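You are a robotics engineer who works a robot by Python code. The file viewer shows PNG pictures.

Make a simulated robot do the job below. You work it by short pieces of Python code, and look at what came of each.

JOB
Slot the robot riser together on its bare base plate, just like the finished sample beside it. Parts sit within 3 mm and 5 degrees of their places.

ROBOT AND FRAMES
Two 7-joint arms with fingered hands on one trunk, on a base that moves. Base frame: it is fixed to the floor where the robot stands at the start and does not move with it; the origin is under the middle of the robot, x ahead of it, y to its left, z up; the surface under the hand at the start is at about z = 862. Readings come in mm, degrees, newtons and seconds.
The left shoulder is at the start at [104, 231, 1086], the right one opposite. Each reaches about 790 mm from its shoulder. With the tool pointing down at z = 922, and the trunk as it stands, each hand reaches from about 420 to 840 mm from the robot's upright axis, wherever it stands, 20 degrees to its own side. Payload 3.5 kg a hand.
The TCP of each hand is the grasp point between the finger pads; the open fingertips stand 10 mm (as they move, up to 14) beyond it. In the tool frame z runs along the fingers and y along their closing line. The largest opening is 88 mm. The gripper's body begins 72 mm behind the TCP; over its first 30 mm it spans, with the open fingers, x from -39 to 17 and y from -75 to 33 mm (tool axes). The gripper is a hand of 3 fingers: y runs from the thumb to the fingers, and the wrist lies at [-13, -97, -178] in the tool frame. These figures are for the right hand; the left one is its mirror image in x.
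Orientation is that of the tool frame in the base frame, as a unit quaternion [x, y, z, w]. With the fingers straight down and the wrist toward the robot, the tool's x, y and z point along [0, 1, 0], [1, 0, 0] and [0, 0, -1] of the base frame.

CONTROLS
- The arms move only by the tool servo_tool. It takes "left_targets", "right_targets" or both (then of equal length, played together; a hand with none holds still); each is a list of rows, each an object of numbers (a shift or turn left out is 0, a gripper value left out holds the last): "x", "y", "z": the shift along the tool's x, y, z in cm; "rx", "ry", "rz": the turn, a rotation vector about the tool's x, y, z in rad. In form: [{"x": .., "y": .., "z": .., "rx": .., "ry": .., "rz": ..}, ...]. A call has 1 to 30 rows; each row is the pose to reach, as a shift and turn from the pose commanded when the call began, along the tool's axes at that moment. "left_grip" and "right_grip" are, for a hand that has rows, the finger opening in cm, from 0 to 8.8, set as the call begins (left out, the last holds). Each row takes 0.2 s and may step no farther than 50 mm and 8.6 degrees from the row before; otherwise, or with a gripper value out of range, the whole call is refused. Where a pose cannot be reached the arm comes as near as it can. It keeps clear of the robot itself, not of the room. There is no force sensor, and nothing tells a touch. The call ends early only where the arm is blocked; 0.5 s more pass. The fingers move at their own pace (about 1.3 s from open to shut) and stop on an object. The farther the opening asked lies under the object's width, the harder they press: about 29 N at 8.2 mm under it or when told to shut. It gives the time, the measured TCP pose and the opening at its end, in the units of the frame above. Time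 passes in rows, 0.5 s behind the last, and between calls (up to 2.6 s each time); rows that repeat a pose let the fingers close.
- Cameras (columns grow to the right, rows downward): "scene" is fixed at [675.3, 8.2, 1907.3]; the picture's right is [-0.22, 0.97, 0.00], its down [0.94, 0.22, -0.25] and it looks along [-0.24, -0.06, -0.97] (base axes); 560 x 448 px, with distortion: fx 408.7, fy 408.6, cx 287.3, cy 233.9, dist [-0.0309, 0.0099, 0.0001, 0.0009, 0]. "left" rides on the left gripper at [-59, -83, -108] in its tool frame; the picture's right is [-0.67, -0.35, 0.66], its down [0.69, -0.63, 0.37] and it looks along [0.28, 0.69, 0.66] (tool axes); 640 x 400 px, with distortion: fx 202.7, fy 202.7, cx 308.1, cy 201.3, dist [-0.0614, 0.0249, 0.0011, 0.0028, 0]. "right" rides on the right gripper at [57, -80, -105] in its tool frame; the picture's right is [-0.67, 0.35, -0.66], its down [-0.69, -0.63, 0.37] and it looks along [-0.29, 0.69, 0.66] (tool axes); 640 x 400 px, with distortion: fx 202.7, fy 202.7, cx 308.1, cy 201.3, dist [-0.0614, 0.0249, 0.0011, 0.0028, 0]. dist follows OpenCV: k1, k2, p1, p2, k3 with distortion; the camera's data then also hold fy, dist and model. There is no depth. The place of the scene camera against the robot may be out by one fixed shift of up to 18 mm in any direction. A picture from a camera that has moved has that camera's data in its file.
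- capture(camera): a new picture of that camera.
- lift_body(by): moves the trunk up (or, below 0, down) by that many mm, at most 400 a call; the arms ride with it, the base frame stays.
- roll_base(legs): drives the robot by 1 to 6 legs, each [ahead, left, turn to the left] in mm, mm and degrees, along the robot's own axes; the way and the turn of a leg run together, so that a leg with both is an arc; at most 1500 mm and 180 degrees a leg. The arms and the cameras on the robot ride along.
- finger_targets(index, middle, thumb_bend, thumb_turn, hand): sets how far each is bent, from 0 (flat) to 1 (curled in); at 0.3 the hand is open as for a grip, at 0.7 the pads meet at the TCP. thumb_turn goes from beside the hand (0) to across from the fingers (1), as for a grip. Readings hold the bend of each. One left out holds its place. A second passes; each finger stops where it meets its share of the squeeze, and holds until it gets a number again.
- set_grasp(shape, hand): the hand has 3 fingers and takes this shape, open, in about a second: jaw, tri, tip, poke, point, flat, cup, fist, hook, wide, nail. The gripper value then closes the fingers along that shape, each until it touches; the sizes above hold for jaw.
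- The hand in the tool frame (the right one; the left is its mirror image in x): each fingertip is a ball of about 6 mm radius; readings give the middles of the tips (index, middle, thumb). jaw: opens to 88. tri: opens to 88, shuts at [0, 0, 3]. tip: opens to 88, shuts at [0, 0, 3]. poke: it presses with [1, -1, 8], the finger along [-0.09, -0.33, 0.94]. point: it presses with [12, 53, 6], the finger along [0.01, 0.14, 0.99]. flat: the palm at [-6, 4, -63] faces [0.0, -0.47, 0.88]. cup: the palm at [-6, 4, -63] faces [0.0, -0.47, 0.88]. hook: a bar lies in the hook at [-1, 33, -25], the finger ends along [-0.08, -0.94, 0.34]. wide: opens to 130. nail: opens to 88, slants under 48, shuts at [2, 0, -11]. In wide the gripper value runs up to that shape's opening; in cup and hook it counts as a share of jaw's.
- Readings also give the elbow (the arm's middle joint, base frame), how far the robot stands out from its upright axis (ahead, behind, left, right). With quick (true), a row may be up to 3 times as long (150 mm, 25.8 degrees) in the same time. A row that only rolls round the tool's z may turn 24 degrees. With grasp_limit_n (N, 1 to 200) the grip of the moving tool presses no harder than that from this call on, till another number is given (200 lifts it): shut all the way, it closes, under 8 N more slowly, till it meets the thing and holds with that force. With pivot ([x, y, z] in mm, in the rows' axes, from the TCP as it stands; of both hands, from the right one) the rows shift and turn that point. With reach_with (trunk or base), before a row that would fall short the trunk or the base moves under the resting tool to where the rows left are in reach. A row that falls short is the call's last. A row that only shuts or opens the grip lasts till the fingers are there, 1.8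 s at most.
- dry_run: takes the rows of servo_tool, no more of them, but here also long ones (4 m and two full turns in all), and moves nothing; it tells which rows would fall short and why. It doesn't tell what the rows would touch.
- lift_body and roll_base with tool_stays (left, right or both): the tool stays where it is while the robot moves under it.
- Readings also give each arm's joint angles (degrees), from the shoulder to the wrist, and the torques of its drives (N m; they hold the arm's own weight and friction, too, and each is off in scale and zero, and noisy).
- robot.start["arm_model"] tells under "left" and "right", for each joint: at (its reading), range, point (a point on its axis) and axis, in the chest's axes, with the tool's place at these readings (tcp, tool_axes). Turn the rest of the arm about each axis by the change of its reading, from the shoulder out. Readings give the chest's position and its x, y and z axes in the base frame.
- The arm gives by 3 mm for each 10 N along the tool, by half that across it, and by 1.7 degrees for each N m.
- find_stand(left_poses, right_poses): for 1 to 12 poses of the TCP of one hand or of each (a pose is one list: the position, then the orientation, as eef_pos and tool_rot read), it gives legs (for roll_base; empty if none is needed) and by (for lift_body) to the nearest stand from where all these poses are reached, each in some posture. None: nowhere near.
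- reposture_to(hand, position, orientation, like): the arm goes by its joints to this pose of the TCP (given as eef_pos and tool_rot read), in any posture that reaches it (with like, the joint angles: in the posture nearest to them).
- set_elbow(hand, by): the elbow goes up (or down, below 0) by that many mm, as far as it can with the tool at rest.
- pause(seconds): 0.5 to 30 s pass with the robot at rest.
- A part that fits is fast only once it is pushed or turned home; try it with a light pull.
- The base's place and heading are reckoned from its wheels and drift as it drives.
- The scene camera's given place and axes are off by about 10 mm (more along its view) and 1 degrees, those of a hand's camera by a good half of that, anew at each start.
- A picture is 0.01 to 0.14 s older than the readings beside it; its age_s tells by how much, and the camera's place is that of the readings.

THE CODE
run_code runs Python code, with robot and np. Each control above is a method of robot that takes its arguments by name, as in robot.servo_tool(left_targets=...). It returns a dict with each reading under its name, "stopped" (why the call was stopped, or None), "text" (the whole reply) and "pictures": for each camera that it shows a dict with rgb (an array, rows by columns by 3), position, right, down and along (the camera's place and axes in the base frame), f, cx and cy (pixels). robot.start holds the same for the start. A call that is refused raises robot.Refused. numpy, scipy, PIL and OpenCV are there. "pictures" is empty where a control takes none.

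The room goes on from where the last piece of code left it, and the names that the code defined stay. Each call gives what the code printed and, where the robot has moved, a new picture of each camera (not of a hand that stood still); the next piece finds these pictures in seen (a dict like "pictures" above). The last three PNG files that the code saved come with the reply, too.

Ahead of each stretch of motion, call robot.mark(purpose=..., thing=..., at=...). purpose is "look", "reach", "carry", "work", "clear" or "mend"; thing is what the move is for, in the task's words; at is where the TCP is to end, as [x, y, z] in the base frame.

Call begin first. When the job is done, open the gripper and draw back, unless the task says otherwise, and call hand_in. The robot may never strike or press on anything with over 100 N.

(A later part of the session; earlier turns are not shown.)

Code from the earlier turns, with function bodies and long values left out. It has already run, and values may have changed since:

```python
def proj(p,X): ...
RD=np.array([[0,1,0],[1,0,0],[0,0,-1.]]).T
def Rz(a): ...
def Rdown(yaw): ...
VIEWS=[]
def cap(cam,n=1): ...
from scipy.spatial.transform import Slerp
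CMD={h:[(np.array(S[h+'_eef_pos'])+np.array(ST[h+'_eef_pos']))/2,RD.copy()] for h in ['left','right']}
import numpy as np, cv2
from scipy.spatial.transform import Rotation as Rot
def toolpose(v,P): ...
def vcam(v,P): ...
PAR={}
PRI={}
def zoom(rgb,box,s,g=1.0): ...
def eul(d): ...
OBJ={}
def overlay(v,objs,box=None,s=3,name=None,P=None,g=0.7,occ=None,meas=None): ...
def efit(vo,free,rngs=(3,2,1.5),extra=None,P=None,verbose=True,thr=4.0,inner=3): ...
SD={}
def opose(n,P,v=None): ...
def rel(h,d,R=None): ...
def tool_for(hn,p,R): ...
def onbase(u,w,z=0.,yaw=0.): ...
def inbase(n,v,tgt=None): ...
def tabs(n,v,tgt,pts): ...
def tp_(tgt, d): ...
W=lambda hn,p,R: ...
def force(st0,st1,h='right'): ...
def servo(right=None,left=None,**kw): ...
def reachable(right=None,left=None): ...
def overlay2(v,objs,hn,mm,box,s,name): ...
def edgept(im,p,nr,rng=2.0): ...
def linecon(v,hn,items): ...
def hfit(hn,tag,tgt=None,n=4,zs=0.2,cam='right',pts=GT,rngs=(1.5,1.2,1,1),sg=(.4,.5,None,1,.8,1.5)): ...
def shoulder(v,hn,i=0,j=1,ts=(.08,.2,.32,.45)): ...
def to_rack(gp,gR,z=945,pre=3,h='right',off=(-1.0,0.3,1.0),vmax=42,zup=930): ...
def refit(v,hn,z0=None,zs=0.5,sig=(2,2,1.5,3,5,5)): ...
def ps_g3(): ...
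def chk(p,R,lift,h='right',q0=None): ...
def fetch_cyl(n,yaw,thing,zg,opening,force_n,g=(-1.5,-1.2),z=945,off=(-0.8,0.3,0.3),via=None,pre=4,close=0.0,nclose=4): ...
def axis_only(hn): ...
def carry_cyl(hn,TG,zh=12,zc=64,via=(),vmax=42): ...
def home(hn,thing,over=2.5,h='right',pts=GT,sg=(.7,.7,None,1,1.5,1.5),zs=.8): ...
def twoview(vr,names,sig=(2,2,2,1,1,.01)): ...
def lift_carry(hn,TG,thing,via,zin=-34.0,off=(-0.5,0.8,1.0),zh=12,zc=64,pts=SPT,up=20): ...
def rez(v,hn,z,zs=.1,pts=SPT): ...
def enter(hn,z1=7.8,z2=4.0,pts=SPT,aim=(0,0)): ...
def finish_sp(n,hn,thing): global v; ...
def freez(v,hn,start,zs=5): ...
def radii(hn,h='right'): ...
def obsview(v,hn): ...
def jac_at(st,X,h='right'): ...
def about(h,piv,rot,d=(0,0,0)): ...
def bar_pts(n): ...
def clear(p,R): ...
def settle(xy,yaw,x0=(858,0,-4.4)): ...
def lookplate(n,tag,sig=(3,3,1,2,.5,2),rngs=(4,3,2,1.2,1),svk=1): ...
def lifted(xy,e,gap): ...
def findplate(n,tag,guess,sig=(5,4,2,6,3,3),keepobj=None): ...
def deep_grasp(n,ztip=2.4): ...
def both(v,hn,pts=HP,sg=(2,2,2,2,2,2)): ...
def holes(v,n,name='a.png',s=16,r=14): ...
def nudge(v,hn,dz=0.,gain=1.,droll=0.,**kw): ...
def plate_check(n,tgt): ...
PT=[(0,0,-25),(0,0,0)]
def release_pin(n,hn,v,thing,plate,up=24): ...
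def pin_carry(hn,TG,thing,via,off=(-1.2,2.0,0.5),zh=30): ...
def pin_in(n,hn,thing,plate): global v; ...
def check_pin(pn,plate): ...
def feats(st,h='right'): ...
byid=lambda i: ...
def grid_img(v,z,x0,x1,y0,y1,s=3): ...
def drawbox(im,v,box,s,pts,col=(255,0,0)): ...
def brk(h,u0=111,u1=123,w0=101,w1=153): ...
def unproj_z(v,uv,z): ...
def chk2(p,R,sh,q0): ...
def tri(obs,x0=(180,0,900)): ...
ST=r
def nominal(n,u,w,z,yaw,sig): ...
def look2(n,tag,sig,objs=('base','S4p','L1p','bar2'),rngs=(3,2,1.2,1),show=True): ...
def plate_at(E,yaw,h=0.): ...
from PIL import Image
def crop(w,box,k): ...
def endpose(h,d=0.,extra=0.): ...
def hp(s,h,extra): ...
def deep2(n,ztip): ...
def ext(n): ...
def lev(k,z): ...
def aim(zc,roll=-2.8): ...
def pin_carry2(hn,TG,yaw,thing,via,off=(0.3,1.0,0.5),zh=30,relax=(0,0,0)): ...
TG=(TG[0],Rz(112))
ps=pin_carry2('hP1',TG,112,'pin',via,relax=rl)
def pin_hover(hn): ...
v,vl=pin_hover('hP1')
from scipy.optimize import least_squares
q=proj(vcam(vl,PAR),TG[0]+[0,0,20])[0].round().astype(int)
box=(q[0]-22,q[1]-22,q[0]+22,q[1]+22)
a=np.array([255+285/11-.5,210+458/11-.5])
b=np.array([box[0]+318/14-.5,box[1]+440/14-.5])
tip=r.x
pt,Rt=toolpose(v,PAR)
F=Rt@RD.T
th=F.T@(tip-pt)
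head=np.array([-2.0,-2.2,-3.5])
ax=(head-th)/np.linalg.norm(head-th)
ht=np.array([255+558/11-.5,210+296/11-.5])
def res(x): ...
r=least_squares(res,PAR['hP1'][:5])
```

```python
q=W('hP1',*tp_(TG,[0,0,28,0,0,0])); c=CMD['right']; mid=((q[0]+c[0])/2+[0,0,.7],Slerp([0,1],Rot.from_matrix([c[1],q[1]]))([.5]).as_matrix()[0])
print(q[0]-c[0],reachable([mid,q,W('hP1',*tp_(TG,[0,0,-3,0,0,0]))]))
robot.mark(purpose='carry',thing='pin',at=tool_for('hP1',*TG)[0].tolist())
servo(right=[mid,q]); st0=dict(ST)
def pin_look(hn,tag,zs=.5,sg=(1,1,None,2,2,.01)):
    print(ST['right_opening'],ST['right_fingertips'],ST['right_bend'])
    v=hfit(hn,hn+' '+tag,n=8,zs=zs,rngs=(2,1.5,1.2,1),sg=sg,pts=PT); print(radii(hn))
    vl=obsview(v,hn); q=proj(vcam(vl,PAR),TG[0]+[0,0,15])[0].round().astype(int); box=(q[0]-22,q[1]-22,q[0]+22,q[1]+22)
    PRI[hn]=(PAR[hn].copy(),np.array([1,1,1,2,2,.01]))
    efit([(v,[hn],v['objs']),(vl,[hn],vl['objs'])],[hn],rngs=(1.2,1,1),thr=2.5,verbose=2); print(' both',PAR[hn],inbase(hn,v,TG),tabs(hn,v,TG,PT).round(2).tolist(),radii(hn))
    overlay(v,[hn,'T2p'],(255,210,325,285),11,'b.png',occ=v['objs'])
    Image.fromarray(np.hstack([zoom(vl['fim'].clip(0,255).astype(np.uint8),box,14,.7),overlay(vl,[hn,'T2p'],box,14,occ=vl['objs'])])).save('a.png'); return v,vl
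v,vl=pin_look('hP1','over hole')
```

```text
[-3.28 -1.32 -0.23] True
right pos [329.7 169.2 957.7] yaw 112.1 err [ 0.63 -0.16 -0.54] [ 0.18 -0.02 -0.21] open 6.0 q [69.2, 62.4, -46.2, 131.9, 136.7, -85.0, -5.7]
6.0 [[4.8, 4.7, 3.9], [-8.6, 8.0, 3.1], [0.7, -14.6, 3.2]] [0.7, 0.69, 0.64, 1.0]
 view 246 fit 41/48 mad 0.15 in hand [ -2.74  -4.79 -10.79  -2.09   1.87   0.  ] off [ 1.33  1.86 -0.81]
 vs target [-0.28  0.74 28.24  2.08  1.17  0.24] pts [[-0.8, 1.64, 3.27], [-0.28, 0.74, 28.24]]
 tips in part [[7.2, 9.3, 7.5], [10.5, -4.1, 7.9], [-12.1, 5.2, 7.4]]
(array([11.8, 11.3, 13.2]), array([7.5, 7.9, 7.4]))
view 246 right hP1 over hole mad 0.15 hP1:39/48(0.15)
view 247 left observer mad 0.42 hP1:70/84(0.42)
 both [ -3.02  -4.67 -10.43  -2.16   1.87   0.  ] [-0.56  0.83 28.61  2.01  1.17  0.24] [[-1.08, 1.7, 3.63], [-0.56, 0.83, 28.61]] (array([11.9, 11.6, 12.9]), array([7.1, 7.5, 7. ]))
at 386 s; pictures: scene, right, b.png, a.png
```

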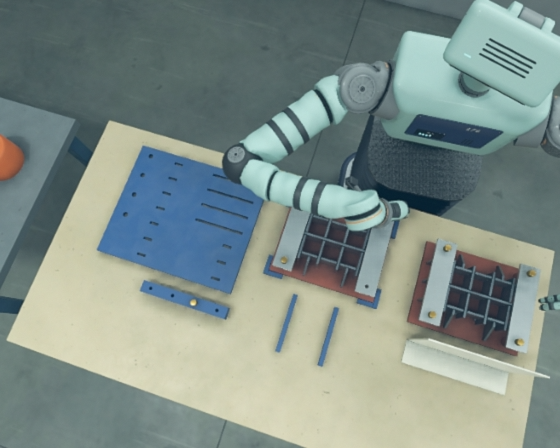

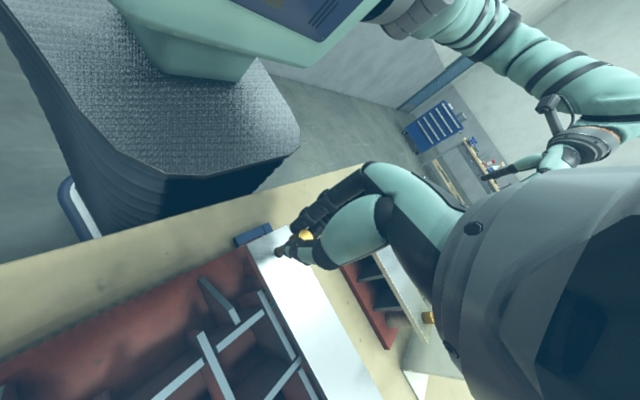

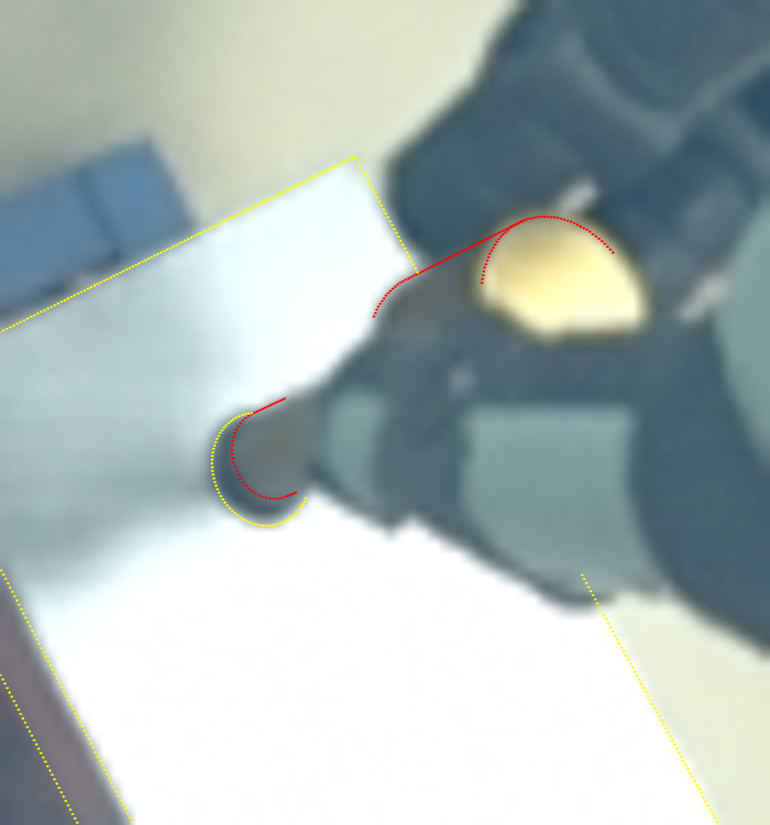

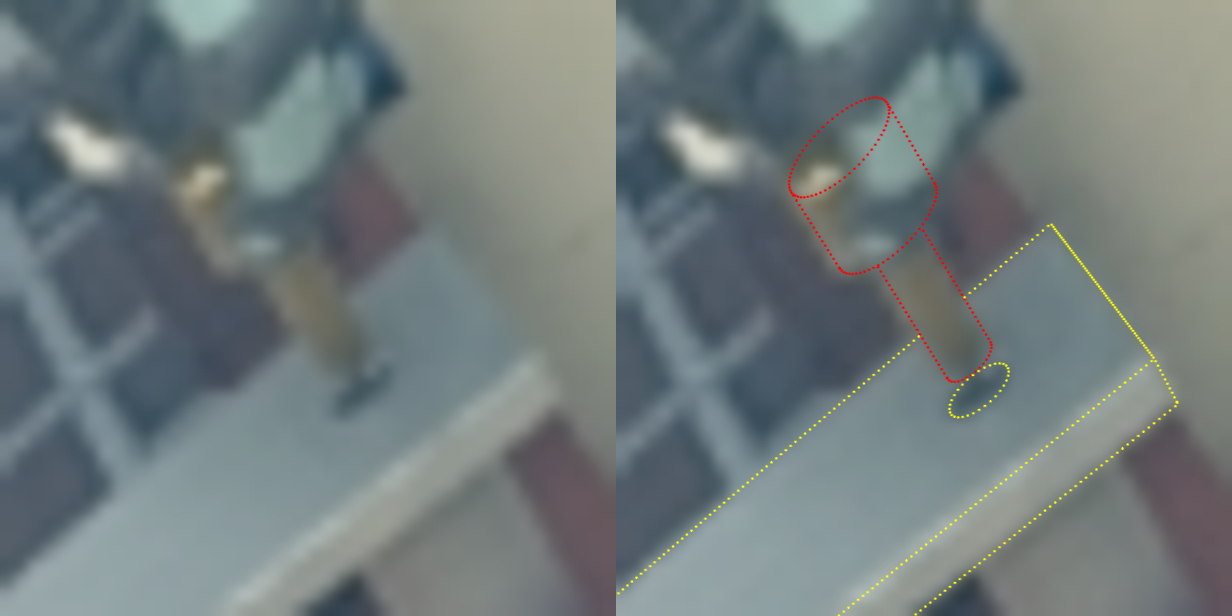

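```python
robot.mark(purpose='carry',thing='pin',at=tool_for('hP1',*TG)[0].tolist())
z0=PAR['hP1'][2]
servo(right=[W('hP1',*tp_(TG,[0.1,-0.2,z,0,0,0])) for z in (28,25.5,21.5,17.5,13)]); f=force(st0,ST)[0]; print(f)
v,vl=pin_look('hP1','enter',zs=1.0)
```

```text
right pos [329.2 170.2 942.8] yaw 112.2 err [-0.32  0.17  0.26] [0.25 0.02 0.12] open 6.9 q [65.1, 62.4, -45.5, 133.0, 132.5, -82.8, -8.5]
[-1.03 -1.13  0.83]
6.9 [[4.4, 4.0, 3.9], [-8.6, 8.0, 3.1], [-0.2, -13.5, 1.5]] [0.7, 0.68, 0.63, 1.0]
 view 248 fit 20/26 mad 0.04 in hand [ -2.85  -5.01 -10.13  -1.85   2.07   0.  ] off [ 1.    1.12 -0.63]
 vs target [-0.28  0.05 13.46  0.43  0.17  0.25] pts [[-0.36, 0.24, -11.54], [-0.28, 0.05, 13.46]]
 tips in part [[6.6, 9.2, 6.8], [10.6, -3.8, 7.3], [-11.0, 4.5, 8.4]]
(array([11.3, 11.3, 11.9]), array([6.8, 7.3, 8.4]))
view 248 right hP1 enter mad 0.05 hP1:20/26(0.05)
view 249 left observer mad 0.38 hP1:55/61(0.38)
 both [ -2.68  -5.13 -10.38  -1.8    2.31   0.  ] [-0.1  -0.06 13.21  0.49  0.42  0.26] [[-0.28, 0.15, -11.79], [-0.1, -0.06, 13.21]] (array([11.3, 11. , 12.1]), array([7. , 7.6, 8.6]))
at 388 s; pictures: scene, right, b.png, a.png
```

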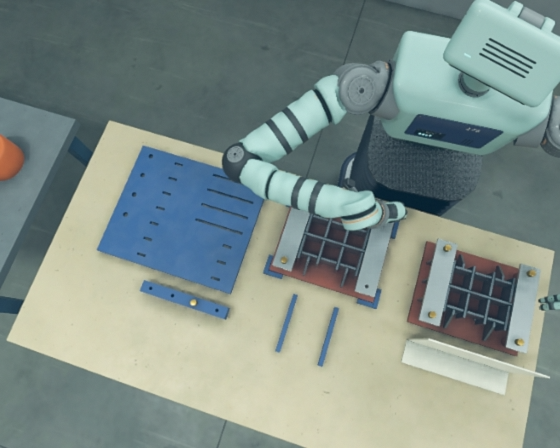

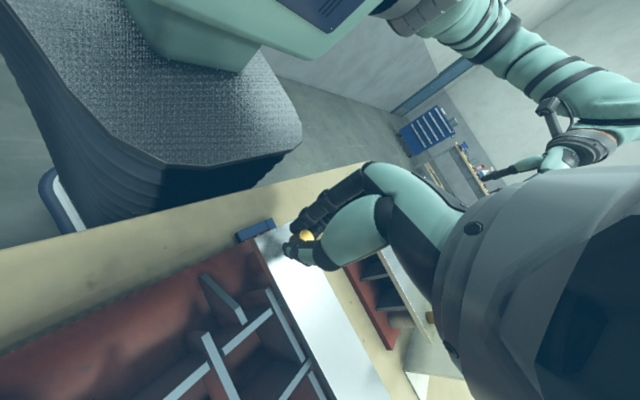

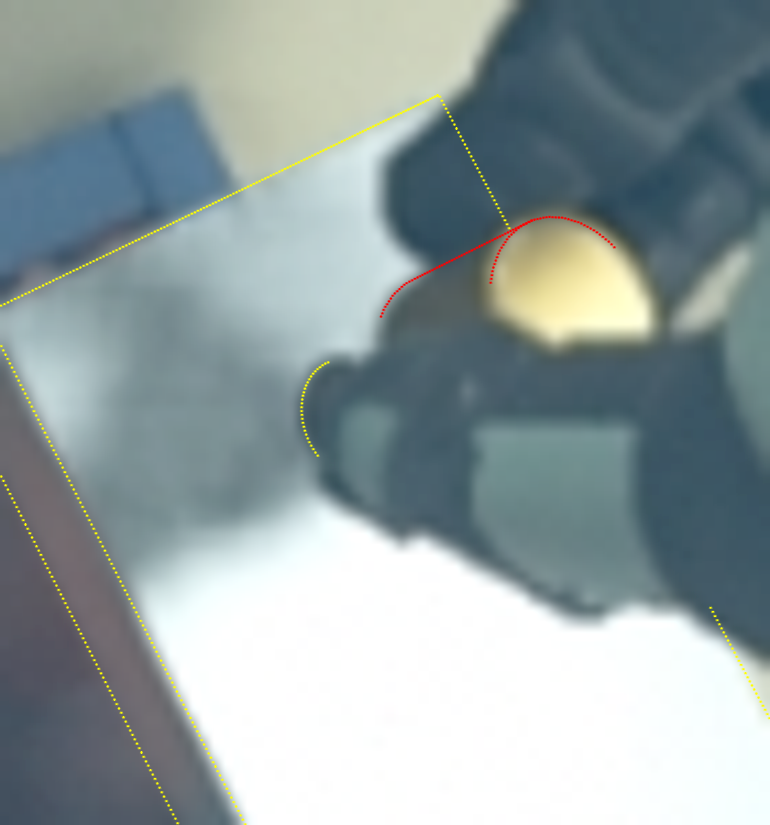

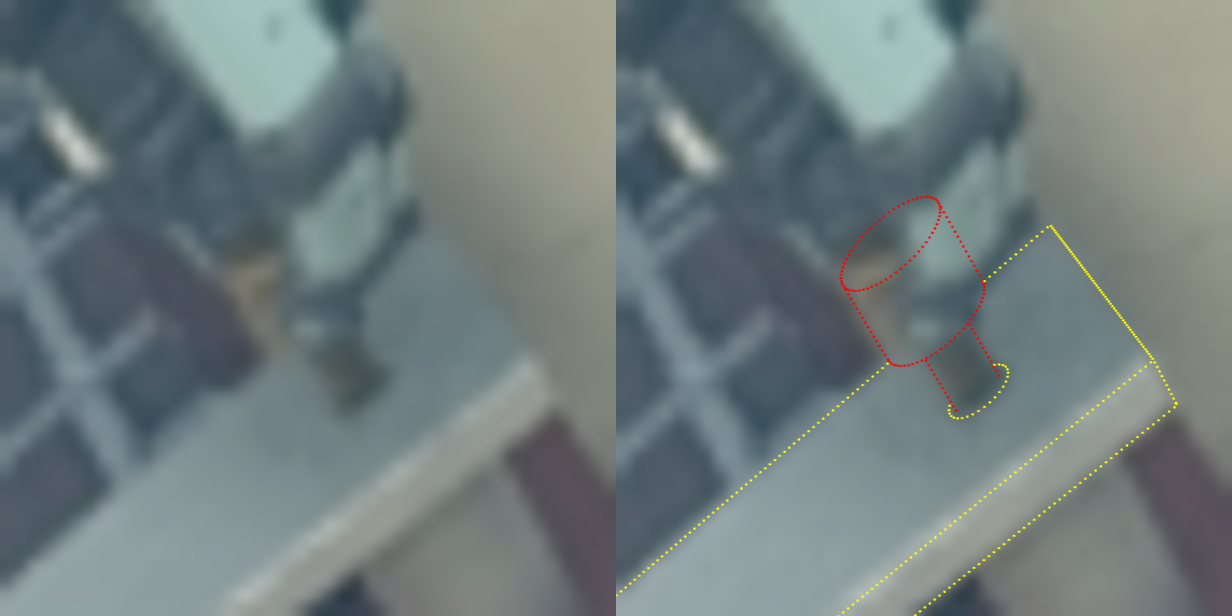

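```python
robot.mark(purpose='work',thing='press pin home',at=tool_for('hP1',*TG)[0].tolist())
servo(right=[rel('right',[0,0,-6]),rel('right',[0,0,-11.8]),rel('right',[0,0,-15.0])]); print(force(st0,ST)[0])
PAR['hP1'][2]+=0.0
v,vl=pin_look('hP1','home',zs=1.0)
```

```text
right pos [330.2 170.3 928.7] yaw 112.2 err [0.68 0.27 1.16] [0.25 0.02 0.12] open 5.2 q [63.0, 61.9, -46.2, 132.8, 130.2, -82.3, -9.8]
[-1.22  0.23 -5.43]
5.2 [[4.4, 4.0, 3.9], [-9.1, 9.1, 3.0], [-0.6, -13.3, 3.8]] [0.7, 0.68, 0.64, 1.0]
 view 250 fit 20/26 mad 0.18 in hand [ -2.42  -5.19 -10.16  -0.81   2.4    0.  ] off [1.48 0.43 0.43]
 vs target [-0.69 -0.31 -0.5   1.47  0.55  0.26] pts [[-0.93, 0.33, -25.49], [-0.69, -0.31, -0.5]]
 tips in part [[6.2, 9.5, 6.7], [11.2, -4.0, 7.6], [-11.1, 4.5, 6.0]]
(array([11.3, 11.9, 12. ]), array([6.7, 7.6, 6. ]))
view 250 right hP1 home mad 0.15 hP1:20/26(0.15)
view 251 left observer mad 0.31 hP1:22/41(0.31)
 both [ -2.35  -5.03 -10.3   -0.41   2.11   0.  ] [-0.6  -0.16 -0.63  1.87  0.26  0.27] [[-0.72, 0.66, -25.62], [-0.6, -0.16, -0.63]] (array([11.2, 11.9, 12. ]), array([6.7, 7.7, 6.1]))
at 389 s; pictures: scene, right, b.png, a.png
```

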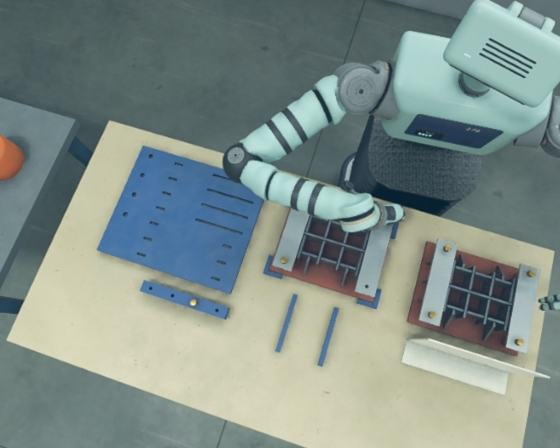

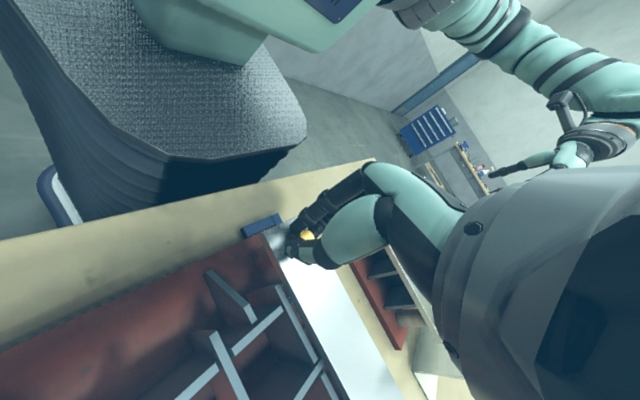

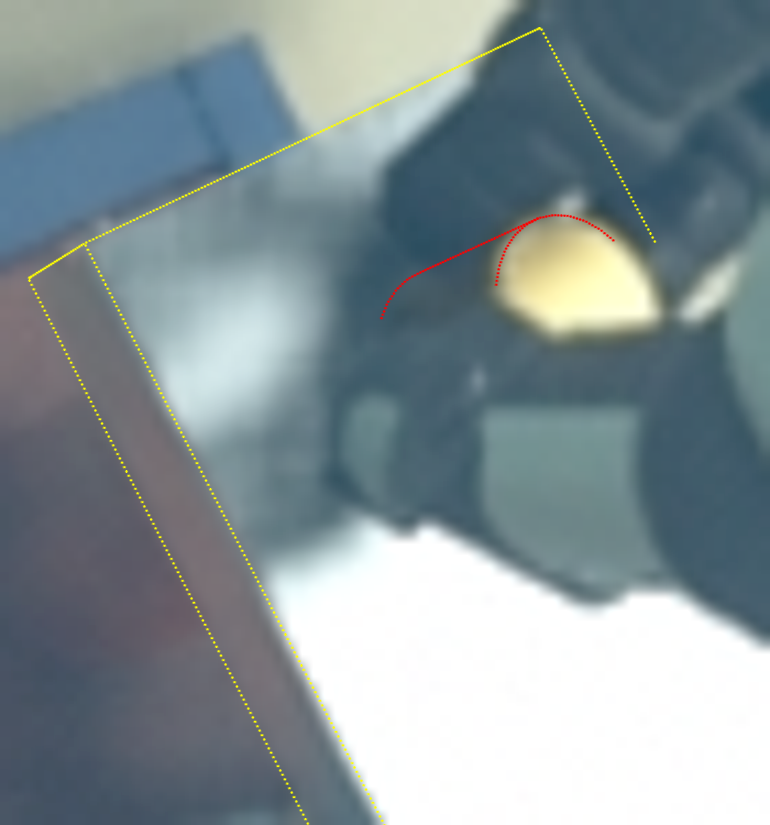

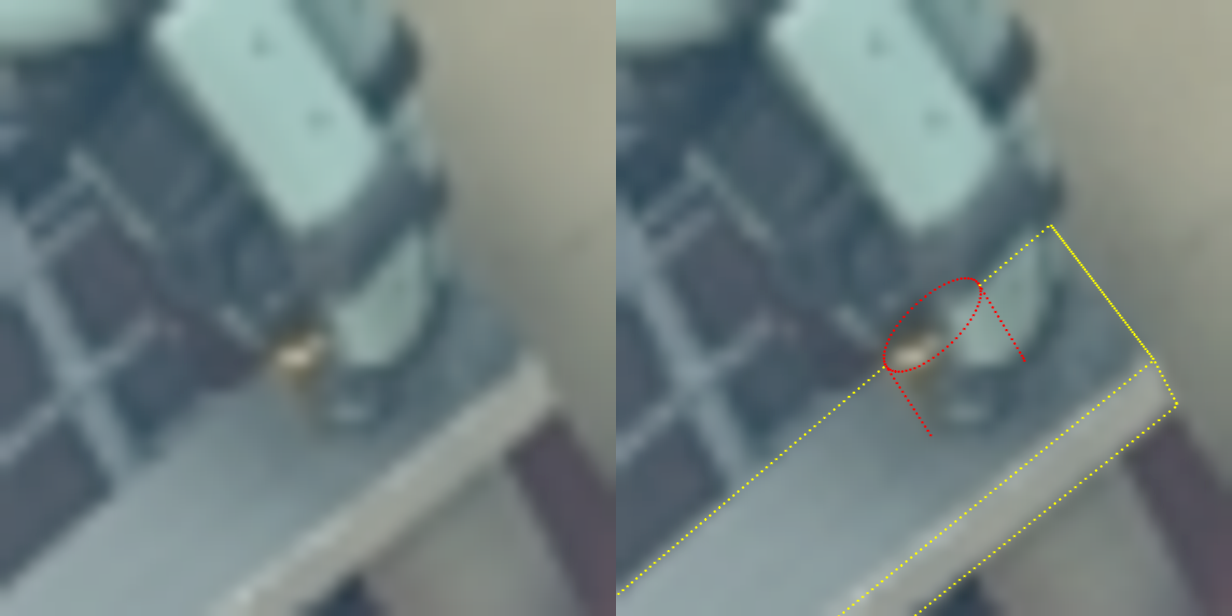

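```python
v=release_pin('P1','hP1',v,'pin','T2p',up=24)
```

```text
389.9 [[6.3, 19.4, 4.0], [-8.9, 18.8, 4.0], [-0.6, -21.6, 3.3]]
view 252 right check P1p mad 0.14 P1p:34/35(0.17) T2p:336/362(0.14)
view 253 left observer mad 0.20 P1p:48/55(0.26) T2p:240/246(0.18)
P1p [-84.11 104.01  57.6   -0.14  -0.04   4.68] [0.09 0.18 0.2 ]
T2p [  0.17 104.43  49.81  -0.07   0.07   0.39] holes [[85.17, 105.01, 49.71], [-84.83, 103.85, 49.92]]
at 390 s; pictures: scene, right, a.png
```

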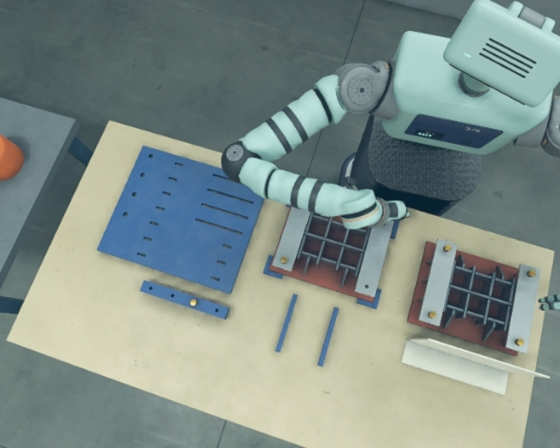

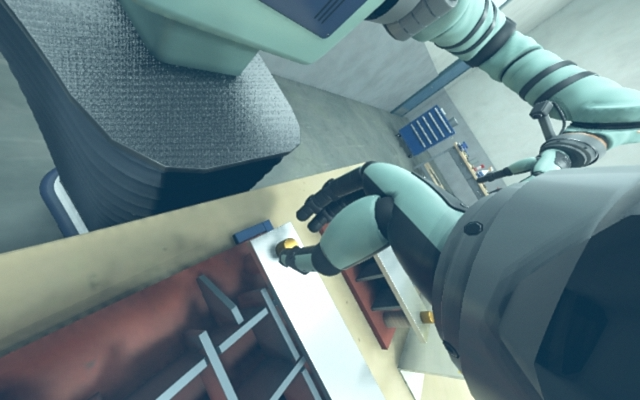

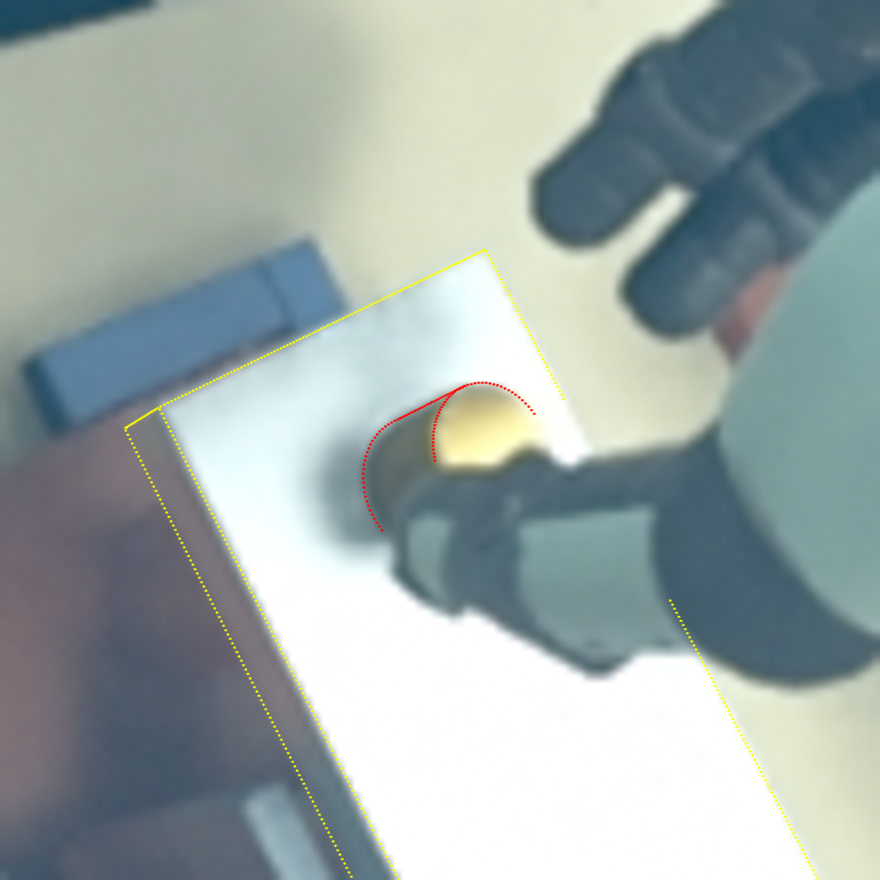

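```python
v=fetch_cyl('P2',40,'pin',10.3,3.0,8.0,z=960,nclose=5,g=(-1.3,-2.4),off=(-0.4,-0.8,-0.7))
print(toolpose(v,PAR)[0],ST['right_joint angles'])
Image.fromarray(zoom(v['fim'].clip(0,255).astype(np.uint8) if 'fim' in v else v['pic']['rgb'],(250,200,340,290),10,.8)).save('a.png')
```

```text
15
right pos [ 640.5 -247.6  893.2] yaw 39.9 err [ 1.83 -1.68 -1.77] [ 0.52 -0.24 -0.05] open 26.8 q [67.0, 63.8, -36.1, 32.7, 129.9, -87.8, -39.3]
view 254 right pregrasp P2 mad 0.10 
 tool [ 641.09 -245.78  892.28] yaw 40.00 dv [ 0.47  1.2  -0.52 -0.07  0.05  0.  ] | tool-cmd [ 2.43  0.14 -2.69] [ 0.33 -0.21  0.  ]
 pregrasp error [2.83 0.94 2.01]
395.3 6.6 [[6.1, 6.2, 3.4], [-10.3, 7.1, 3.4], [0.4, -15.6, 3.2]] [0.68, 0.69, 0.63, 1.0]
view 255 right grasped P2 mad 0.11 
 tool [ 638.1  -246.75  890.6 ] yaw 40.01 dv [ 0.5   0.97 -0.51  0.01  0.01 -0.06] | tool-cmd [ 2.27  0.11 -2.36] [0.56 0.16 0.01]
 moved [ 0.02 -0.55 -0.06  2.58 -2.19 -0.  ]
 in hand [ -2.57  -1.89 -10.68   2.34  -2.57 -39.99]
 tips in part [[1.9, 12.0, 6.7], [13.1, 0.1, 6.7], [-11.1, -6.3, 8.3]]
[ 638.1  -246.75  890.6 ] [66.7, 64.0, -36.2, 33.0, 129.9, -88.1, -39.0]
at 395 s; pictures: scene, right, a.png
```

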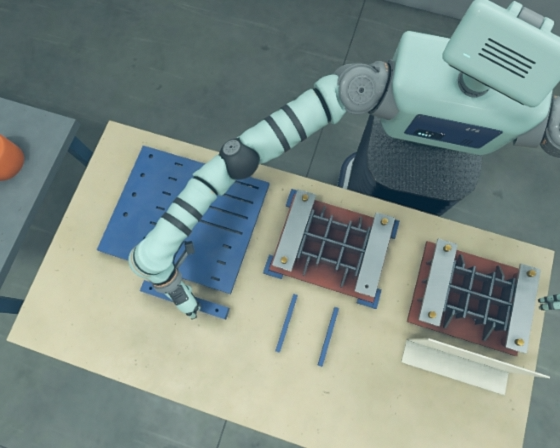

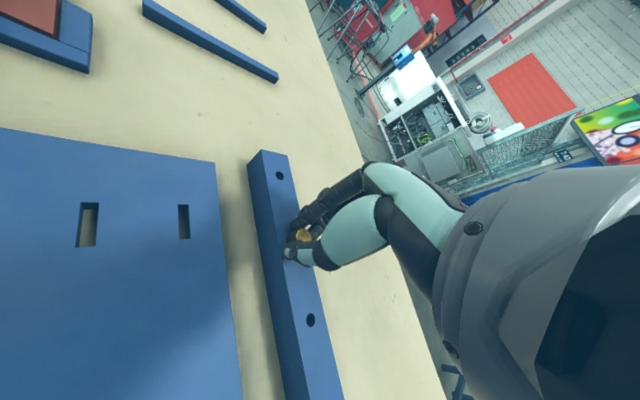

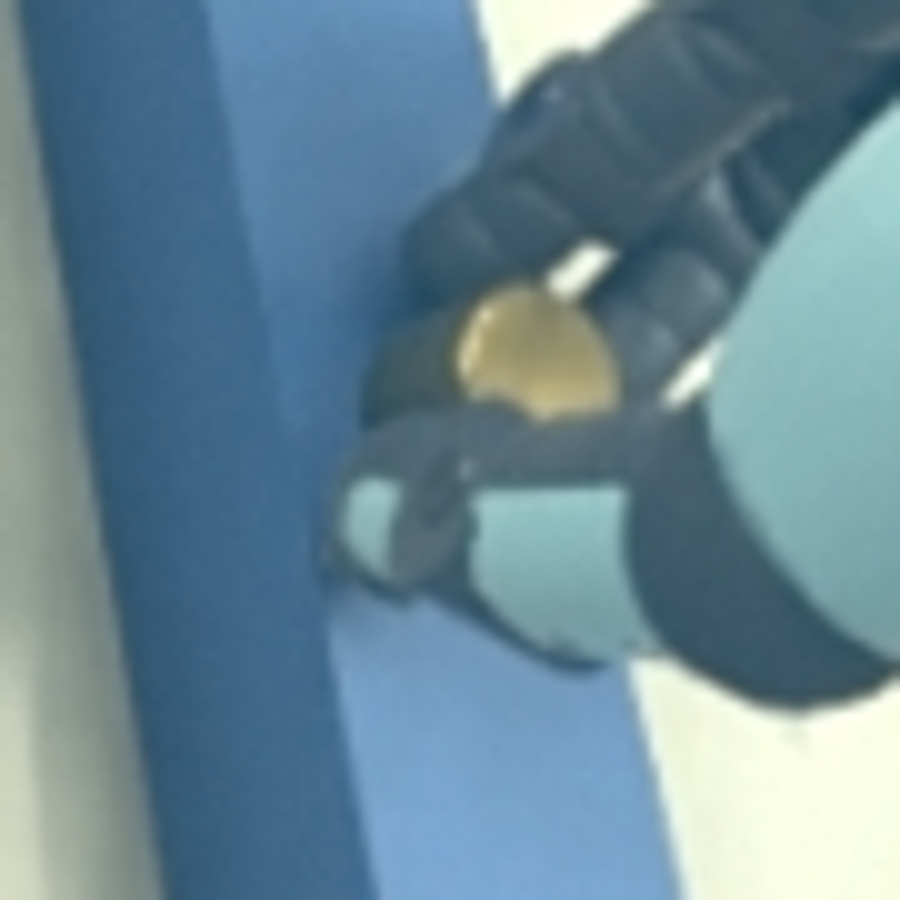

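```python
TG=(onbase(85.05,105.05,58,0)[0],Rz(42))
via=[(np.array([560,80,965.]),Rdown(42))]
ps=pin_carry2('hP2',TG,42,'pin',via,off=(1.0,0.0,0.3),zh=31)
ok=reachable(ps+[W('hP2',*tp_(TG,[0,0,-3,0,0,0]))]); print(ok)
if ok:
    robot.mark(purpose='carry',thing='pin',at=tool_for('hP2',*TG)[0].tolist())
    servo(right=ps); st0=dict(ST)
    v,vl=pin_look('hP2','hover',zs=.5,sg=(2,2,None,4,4,.01))
```

```text
zin -10.632530519591228
[636.0, -247.0, 894.0] 40; [636.0, -247.0, 898.0] 40; [636.0, -247.0, 907.0] 40; [636.0, -247.0, 927.0] 40; [630.0, -221.0, 952.0] 40; [621.0, -184.0, 958.0] 40; [612.0, -145.0, 959.0] 40; [603.0, -107.0, 960.0] 41; [594.0, -68.0, 961.0] 41; [585.0, -29.0, 962.0] 41; [576.0, 9.0, 963.0] 42; [567.0, 48.0, 964.0] 42; [556.0, 85.0, 965.0] 42; [534.0, 118.0, 966.0] 42; [511.0, 150.0, 966.0] 42; [504.0, 161.0, 959.0] 42; 16
True
right pos [504.6 161.3 960.1] yaw 41.8 err [0.84 0.46 0.85] [ 0.19  0.06 -0.16] open 5.4 q [78.2, 63.0, -55.6, 121.2, 91.6, -78.8, 57.6]
5.4 [[5.9, 4.9, 4.4], [-8.9, 6.4, 2.4], [-0.1, -14.2, 3.1]] [0.69, 0.69, 0.63, 1.0]
 view 256 fit 59/62 mad 0.17 in hand [ -3.11  -2.77 -10.61  -0.87   0.4    0.  ] off [3.52 1.54 0.1 ]
 vs target [ 1.64 -1.07 30.82 -2.13  0.65 -0.09] pts [[1.35, -2.0, 5.84], [1.64, -1.07, 30.82]]
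 tips in part [[8.0, 8.6, 6.4], [9.5, -6.3, 8.2], [-11.1, 2.6, 7.5]]
(array([11.7, 11.3, 11.4]), array([6.4, 8.2, 7.5]))
view 256 right hP2 hover mad 0.16 hP2:58/61(0.16)
view 257 left observer mad 0.34 hP2:79/85(0.34)
 both [ -2.83  -2.92 -10.99  -0.84   0.66   0.  ] [ 1.91 -1.22 30.45 -2.09  0.91 -0.09] [[1.52, -2.14, 5.47], [1.91, -1.22, 30.45]] (array([11.6, 11. , 11.8]), array([6.8, 8.6, 7.8]))
at 400 s; pictures: scene, right, b.png, a.png
```

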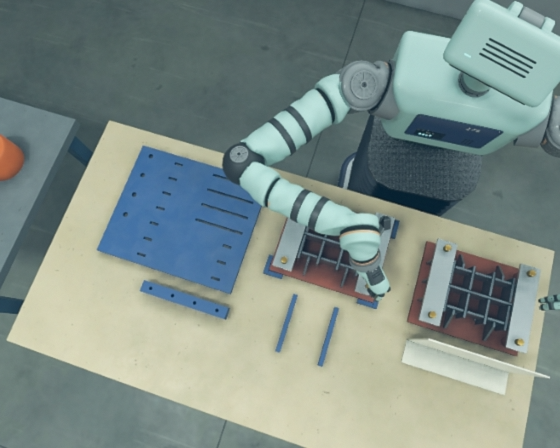

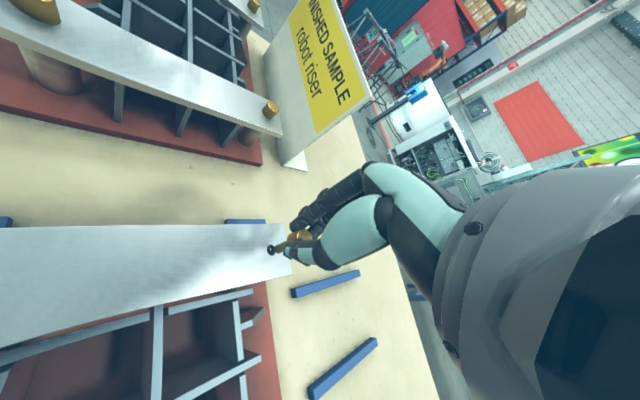

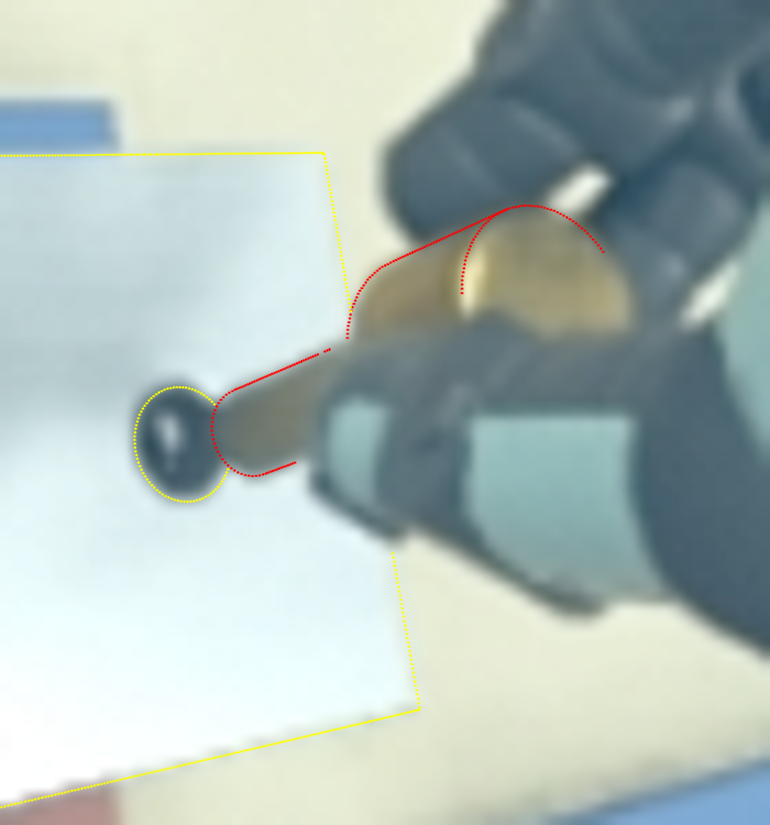

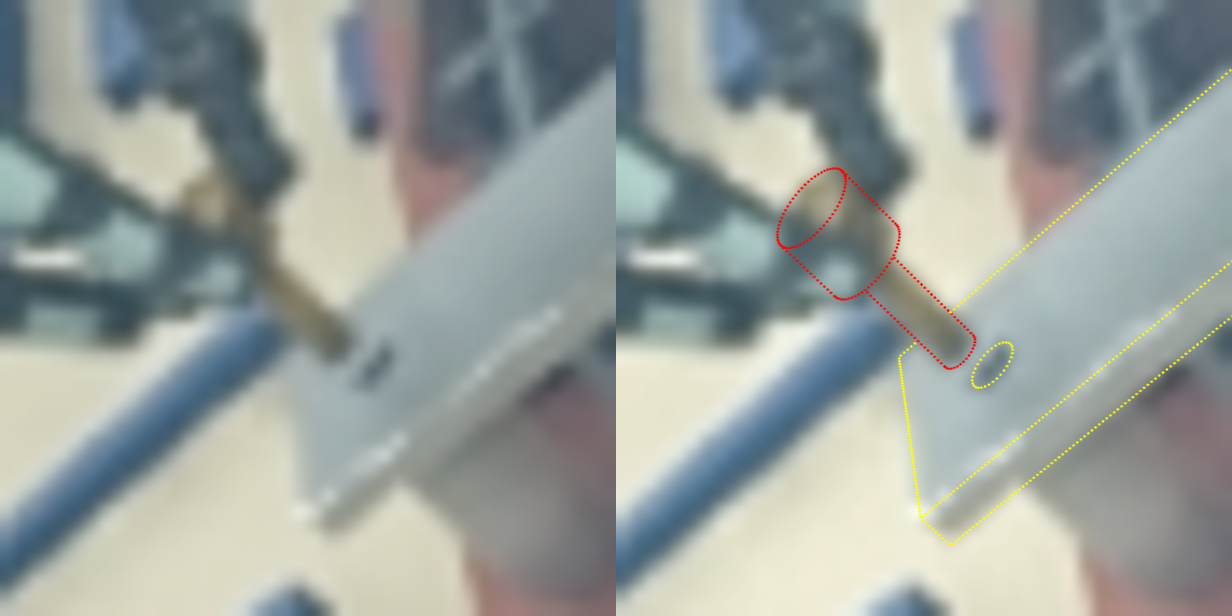

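```python
robot.mark(purpose='carry',thing='pin',at=tool_for('hP2',*TG)[0].tolist())
servo(right=[W('hP2',*tp_(TG,[0,0,27.5,0,0,0]))]); st0=dict(ST)
v,vl=pin_look('hP2','over hole'); t=tabs('hP2',v,TG,PT)[0]
if np.hypot(t[0],t[1])<1.6 and ST['right_opening']>2:
    servo(right=[W('hP2',*tp_(TG,[0,0,z,0,0,0])) for z in (26,22,17.5,13)]); f=force(st0,ST)[0]; print(f)
    v,vl=pin_look('hP2','enter',zs=1.0)
```

```text
right pos [502.7 158.8 955.6] yaw 41.8 err [ 1.05 -1.25 -0.86] [ 0.21 -0.   -0.26] open 5.4 q [76.3, 64.0, -54.6, 121.7, 91.4, -76.4, 56.5]
5.4 [[5.9, 4.9, 4.4], [-8.9, 6.4, 2.4], [-0.1, -14.2, 3.1]] [0.69, 0.69, 0.63, 1.0]
 view 258 fit 55/63 mad 0.13 in hand [ -2.76  -2.96 -10.91  -1.04   0.1    0.  ] off [2.44 1.18 0.12]
 vs target [-0.98  0.39 27.6  -0.35 -0.56 -0.02] pts [[-0.73, 0.24, 2.61], [-0.98, 0.39, 27.6]]
 tips in part [[7.7, 8.7, 6.7], [9.1, -6.1, 8.4], [-11.5, 2.7, 7.8]]
(array([11.6, 11. , 11.8]), array([6.7, 8.4, 7.8]))
view 258 right hP2 over hole mad 0.14 hP2:54/63(0.14)
view 259 left observer mad 0.26 hP2:78/84(0.26)
 both [ -2.63  -3.02 -11.    -1.04   0.35   0.  ] [-0.85  0.33 27.51 -0.35 -0.31 -0.02] [[-0.71, 0.18, 2.51], [-0.85, 0.33, 27.51]] (array([11.6, 10.8, 11.9]), array([6.8, 8.6, 7.9]))
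right pos [503.3 159.8 940.7] yaw 41.8 err [ 0.71 -0.57 -1.25] [ 0.13  0.04 -0.28] open 5.4 q [74.8, 63.3, -55.3, 121.3, 89.7, -75.6, 56.1]
[-0.74 -0.11 -0.96]
5.4 [[5.9, 4.9, 4.4], [-8.9, 6.4, 2.4], [-0.1, -14.2, 3.1]] [0.69, 0.69, 0.64, 1.0]
 view 260 fit 26/35 mad 0.11 in hand [ -2.5   -2.95 -10.71  -1.03  -2.21   0.  ] off [1.93 0.97 0.92]
 vs target [-0.44  0.25 14.11 -0.05 -2.33 -0.04] pts [[0.58, 0.23, -10.87], [-0.44, 0.25, 14.11]]
 tips in part [[7.6, 8.7, 6.2], [9.2, -6.1, 7.9], [-11.4, 2.7, 8.1]]
(array([11.6, 11. , 11.7]), array([6.2, 7.9, 8.1]))
view 260 right hP2 enter mad 0.11 hP2:28/35(0.11)
view 261 left observer mad 0.45 hP2:57/61(0.45)
 both [ -2.44  -2.9  -10.58  -0.96  -3.49   0.  ] [-0.37  0.3  14.24  0.02 -3.61 -0.04] [[1.2, 0.3, -10.71], [-0.37, 0.3, 14.24]] (array([11.6, 11.2, 11.6]), array([5.9, 7.5, 8.2]))
at 401 s; pictures: scene, right, b.png, a.png
```

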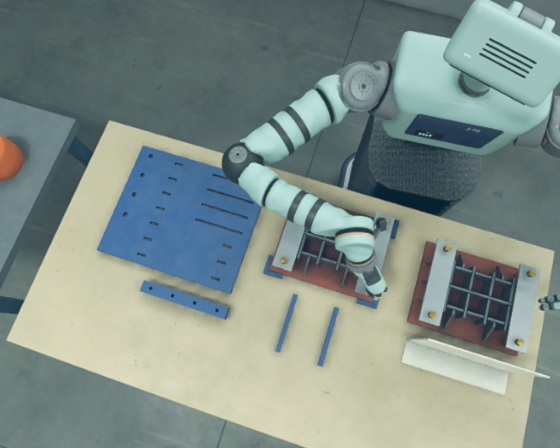

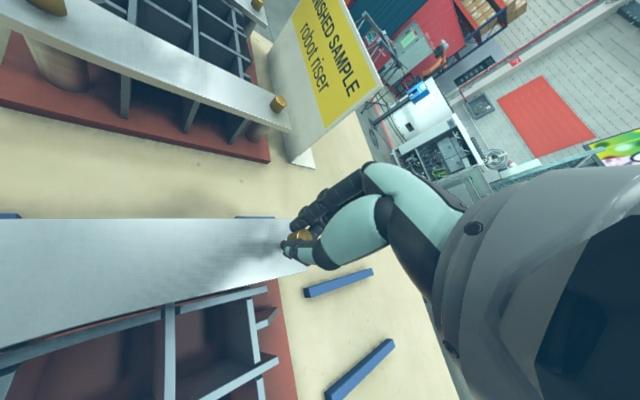

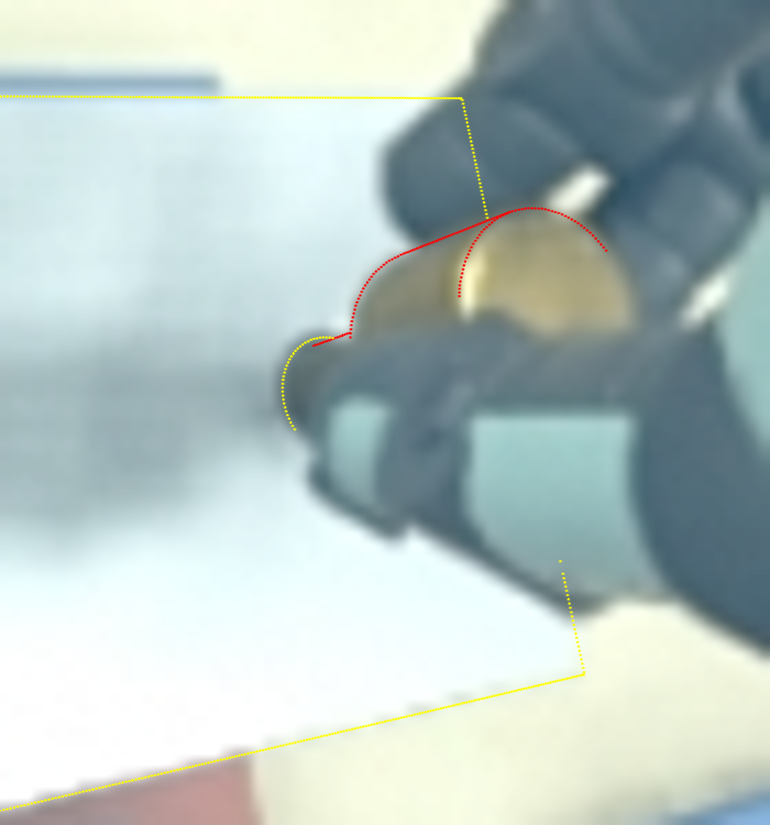

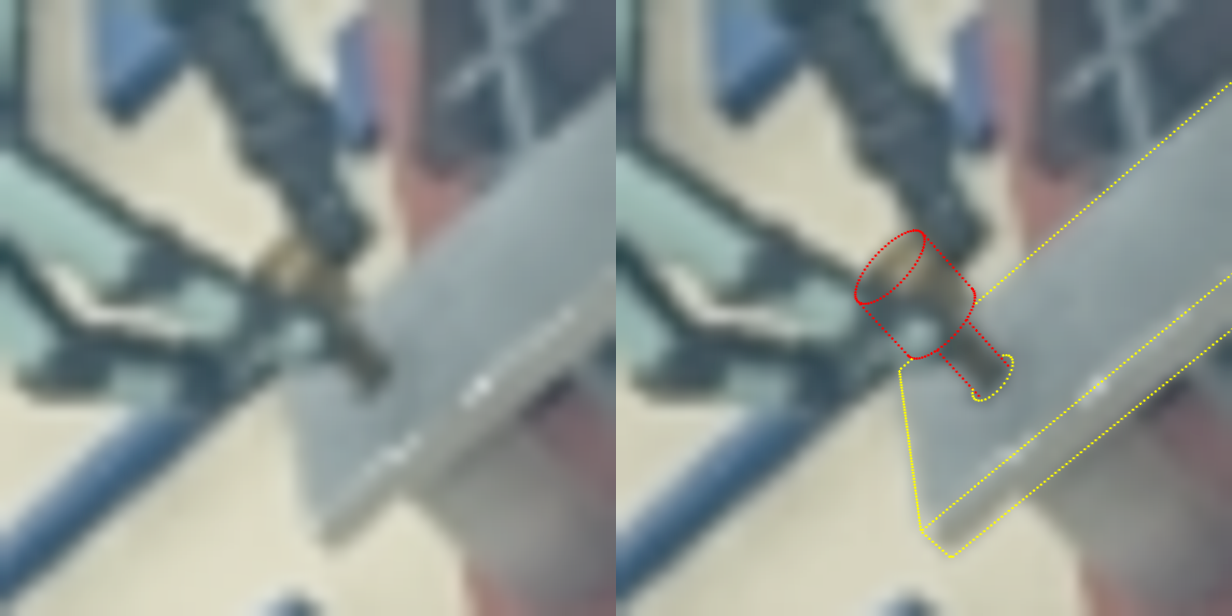

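```python
PAR['hP2']=np.array([-2.65,-3.0,-10.95,-1.0,0.2,0])
robot.mark(purpose='work',thing='press pin home',at=tool_for('hP2',*TG)[0].tolist())
d=TG[1]@np.array([.4,-.2,0])
servo(right=[rel('right',d+[0,0,-6]),rel('right',d+[0,0,-12.2]),rel('right',d+[0,0,-15.4])]); print(force(st0,ST)[0])
v,vl=pin_look('hP2','home',zs=1.0)
```

```text
right pos [505.3 160.2 927.5] yaw 41.8 err [ 2.28 -0.29  0.95] [ 0.09 -0.06 -0.28] open 5.5 q [72.9, 62.5, -55.8, 120.9, 86.9, -74.3, 55.5]
[ 0.08  0.49 -6.1 ]
5.5 [[5.9, 4.9, 4.4], [-8.9, 6.4, 2.4], [-0.1, -14.2, 3.1]] [0.69, 0.69, 0.64, 1.0]
 view 262 fit 26/30 mad 0.18 in hand [ -2.46  -2.87 -10.69   0.33  -1.86   0.  ] off [2.24 0.95 1.49]
 vs target [ 0.23 -0.11 -0.7   1.24 -2.01  0.01] pts [[1.1, 0.43, -25.68], [0.23, -0.11, -0.7]]
 tips in part [[7.6, 8.8, 6.0], [9.1, -6.0, 8.0], [-11.5, 2.8, 8.0]]
(array([11.6, 10.9, 11.8]), array([6., 8., 8.]))
view 262 right hP2 home mad 0.16 hP2:24/30(0.16)
view 263 left observer mad 0.30 hP2:52/53(0.30)
 both [ -2.48  -2.78 -10.33   0.21  -3.09   0.  ] [ 0.2  -0.03 -0.34  1.11 -3.24  0.01] [[1.61, 0.45, -25.3], [0.2, -0.03, -0.34]] (array([11.6, 11.1, 11.6]), array([5.5, 7.5, 7.8]))
at 402 s; pictures: scene, right, b.png, a.png
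```

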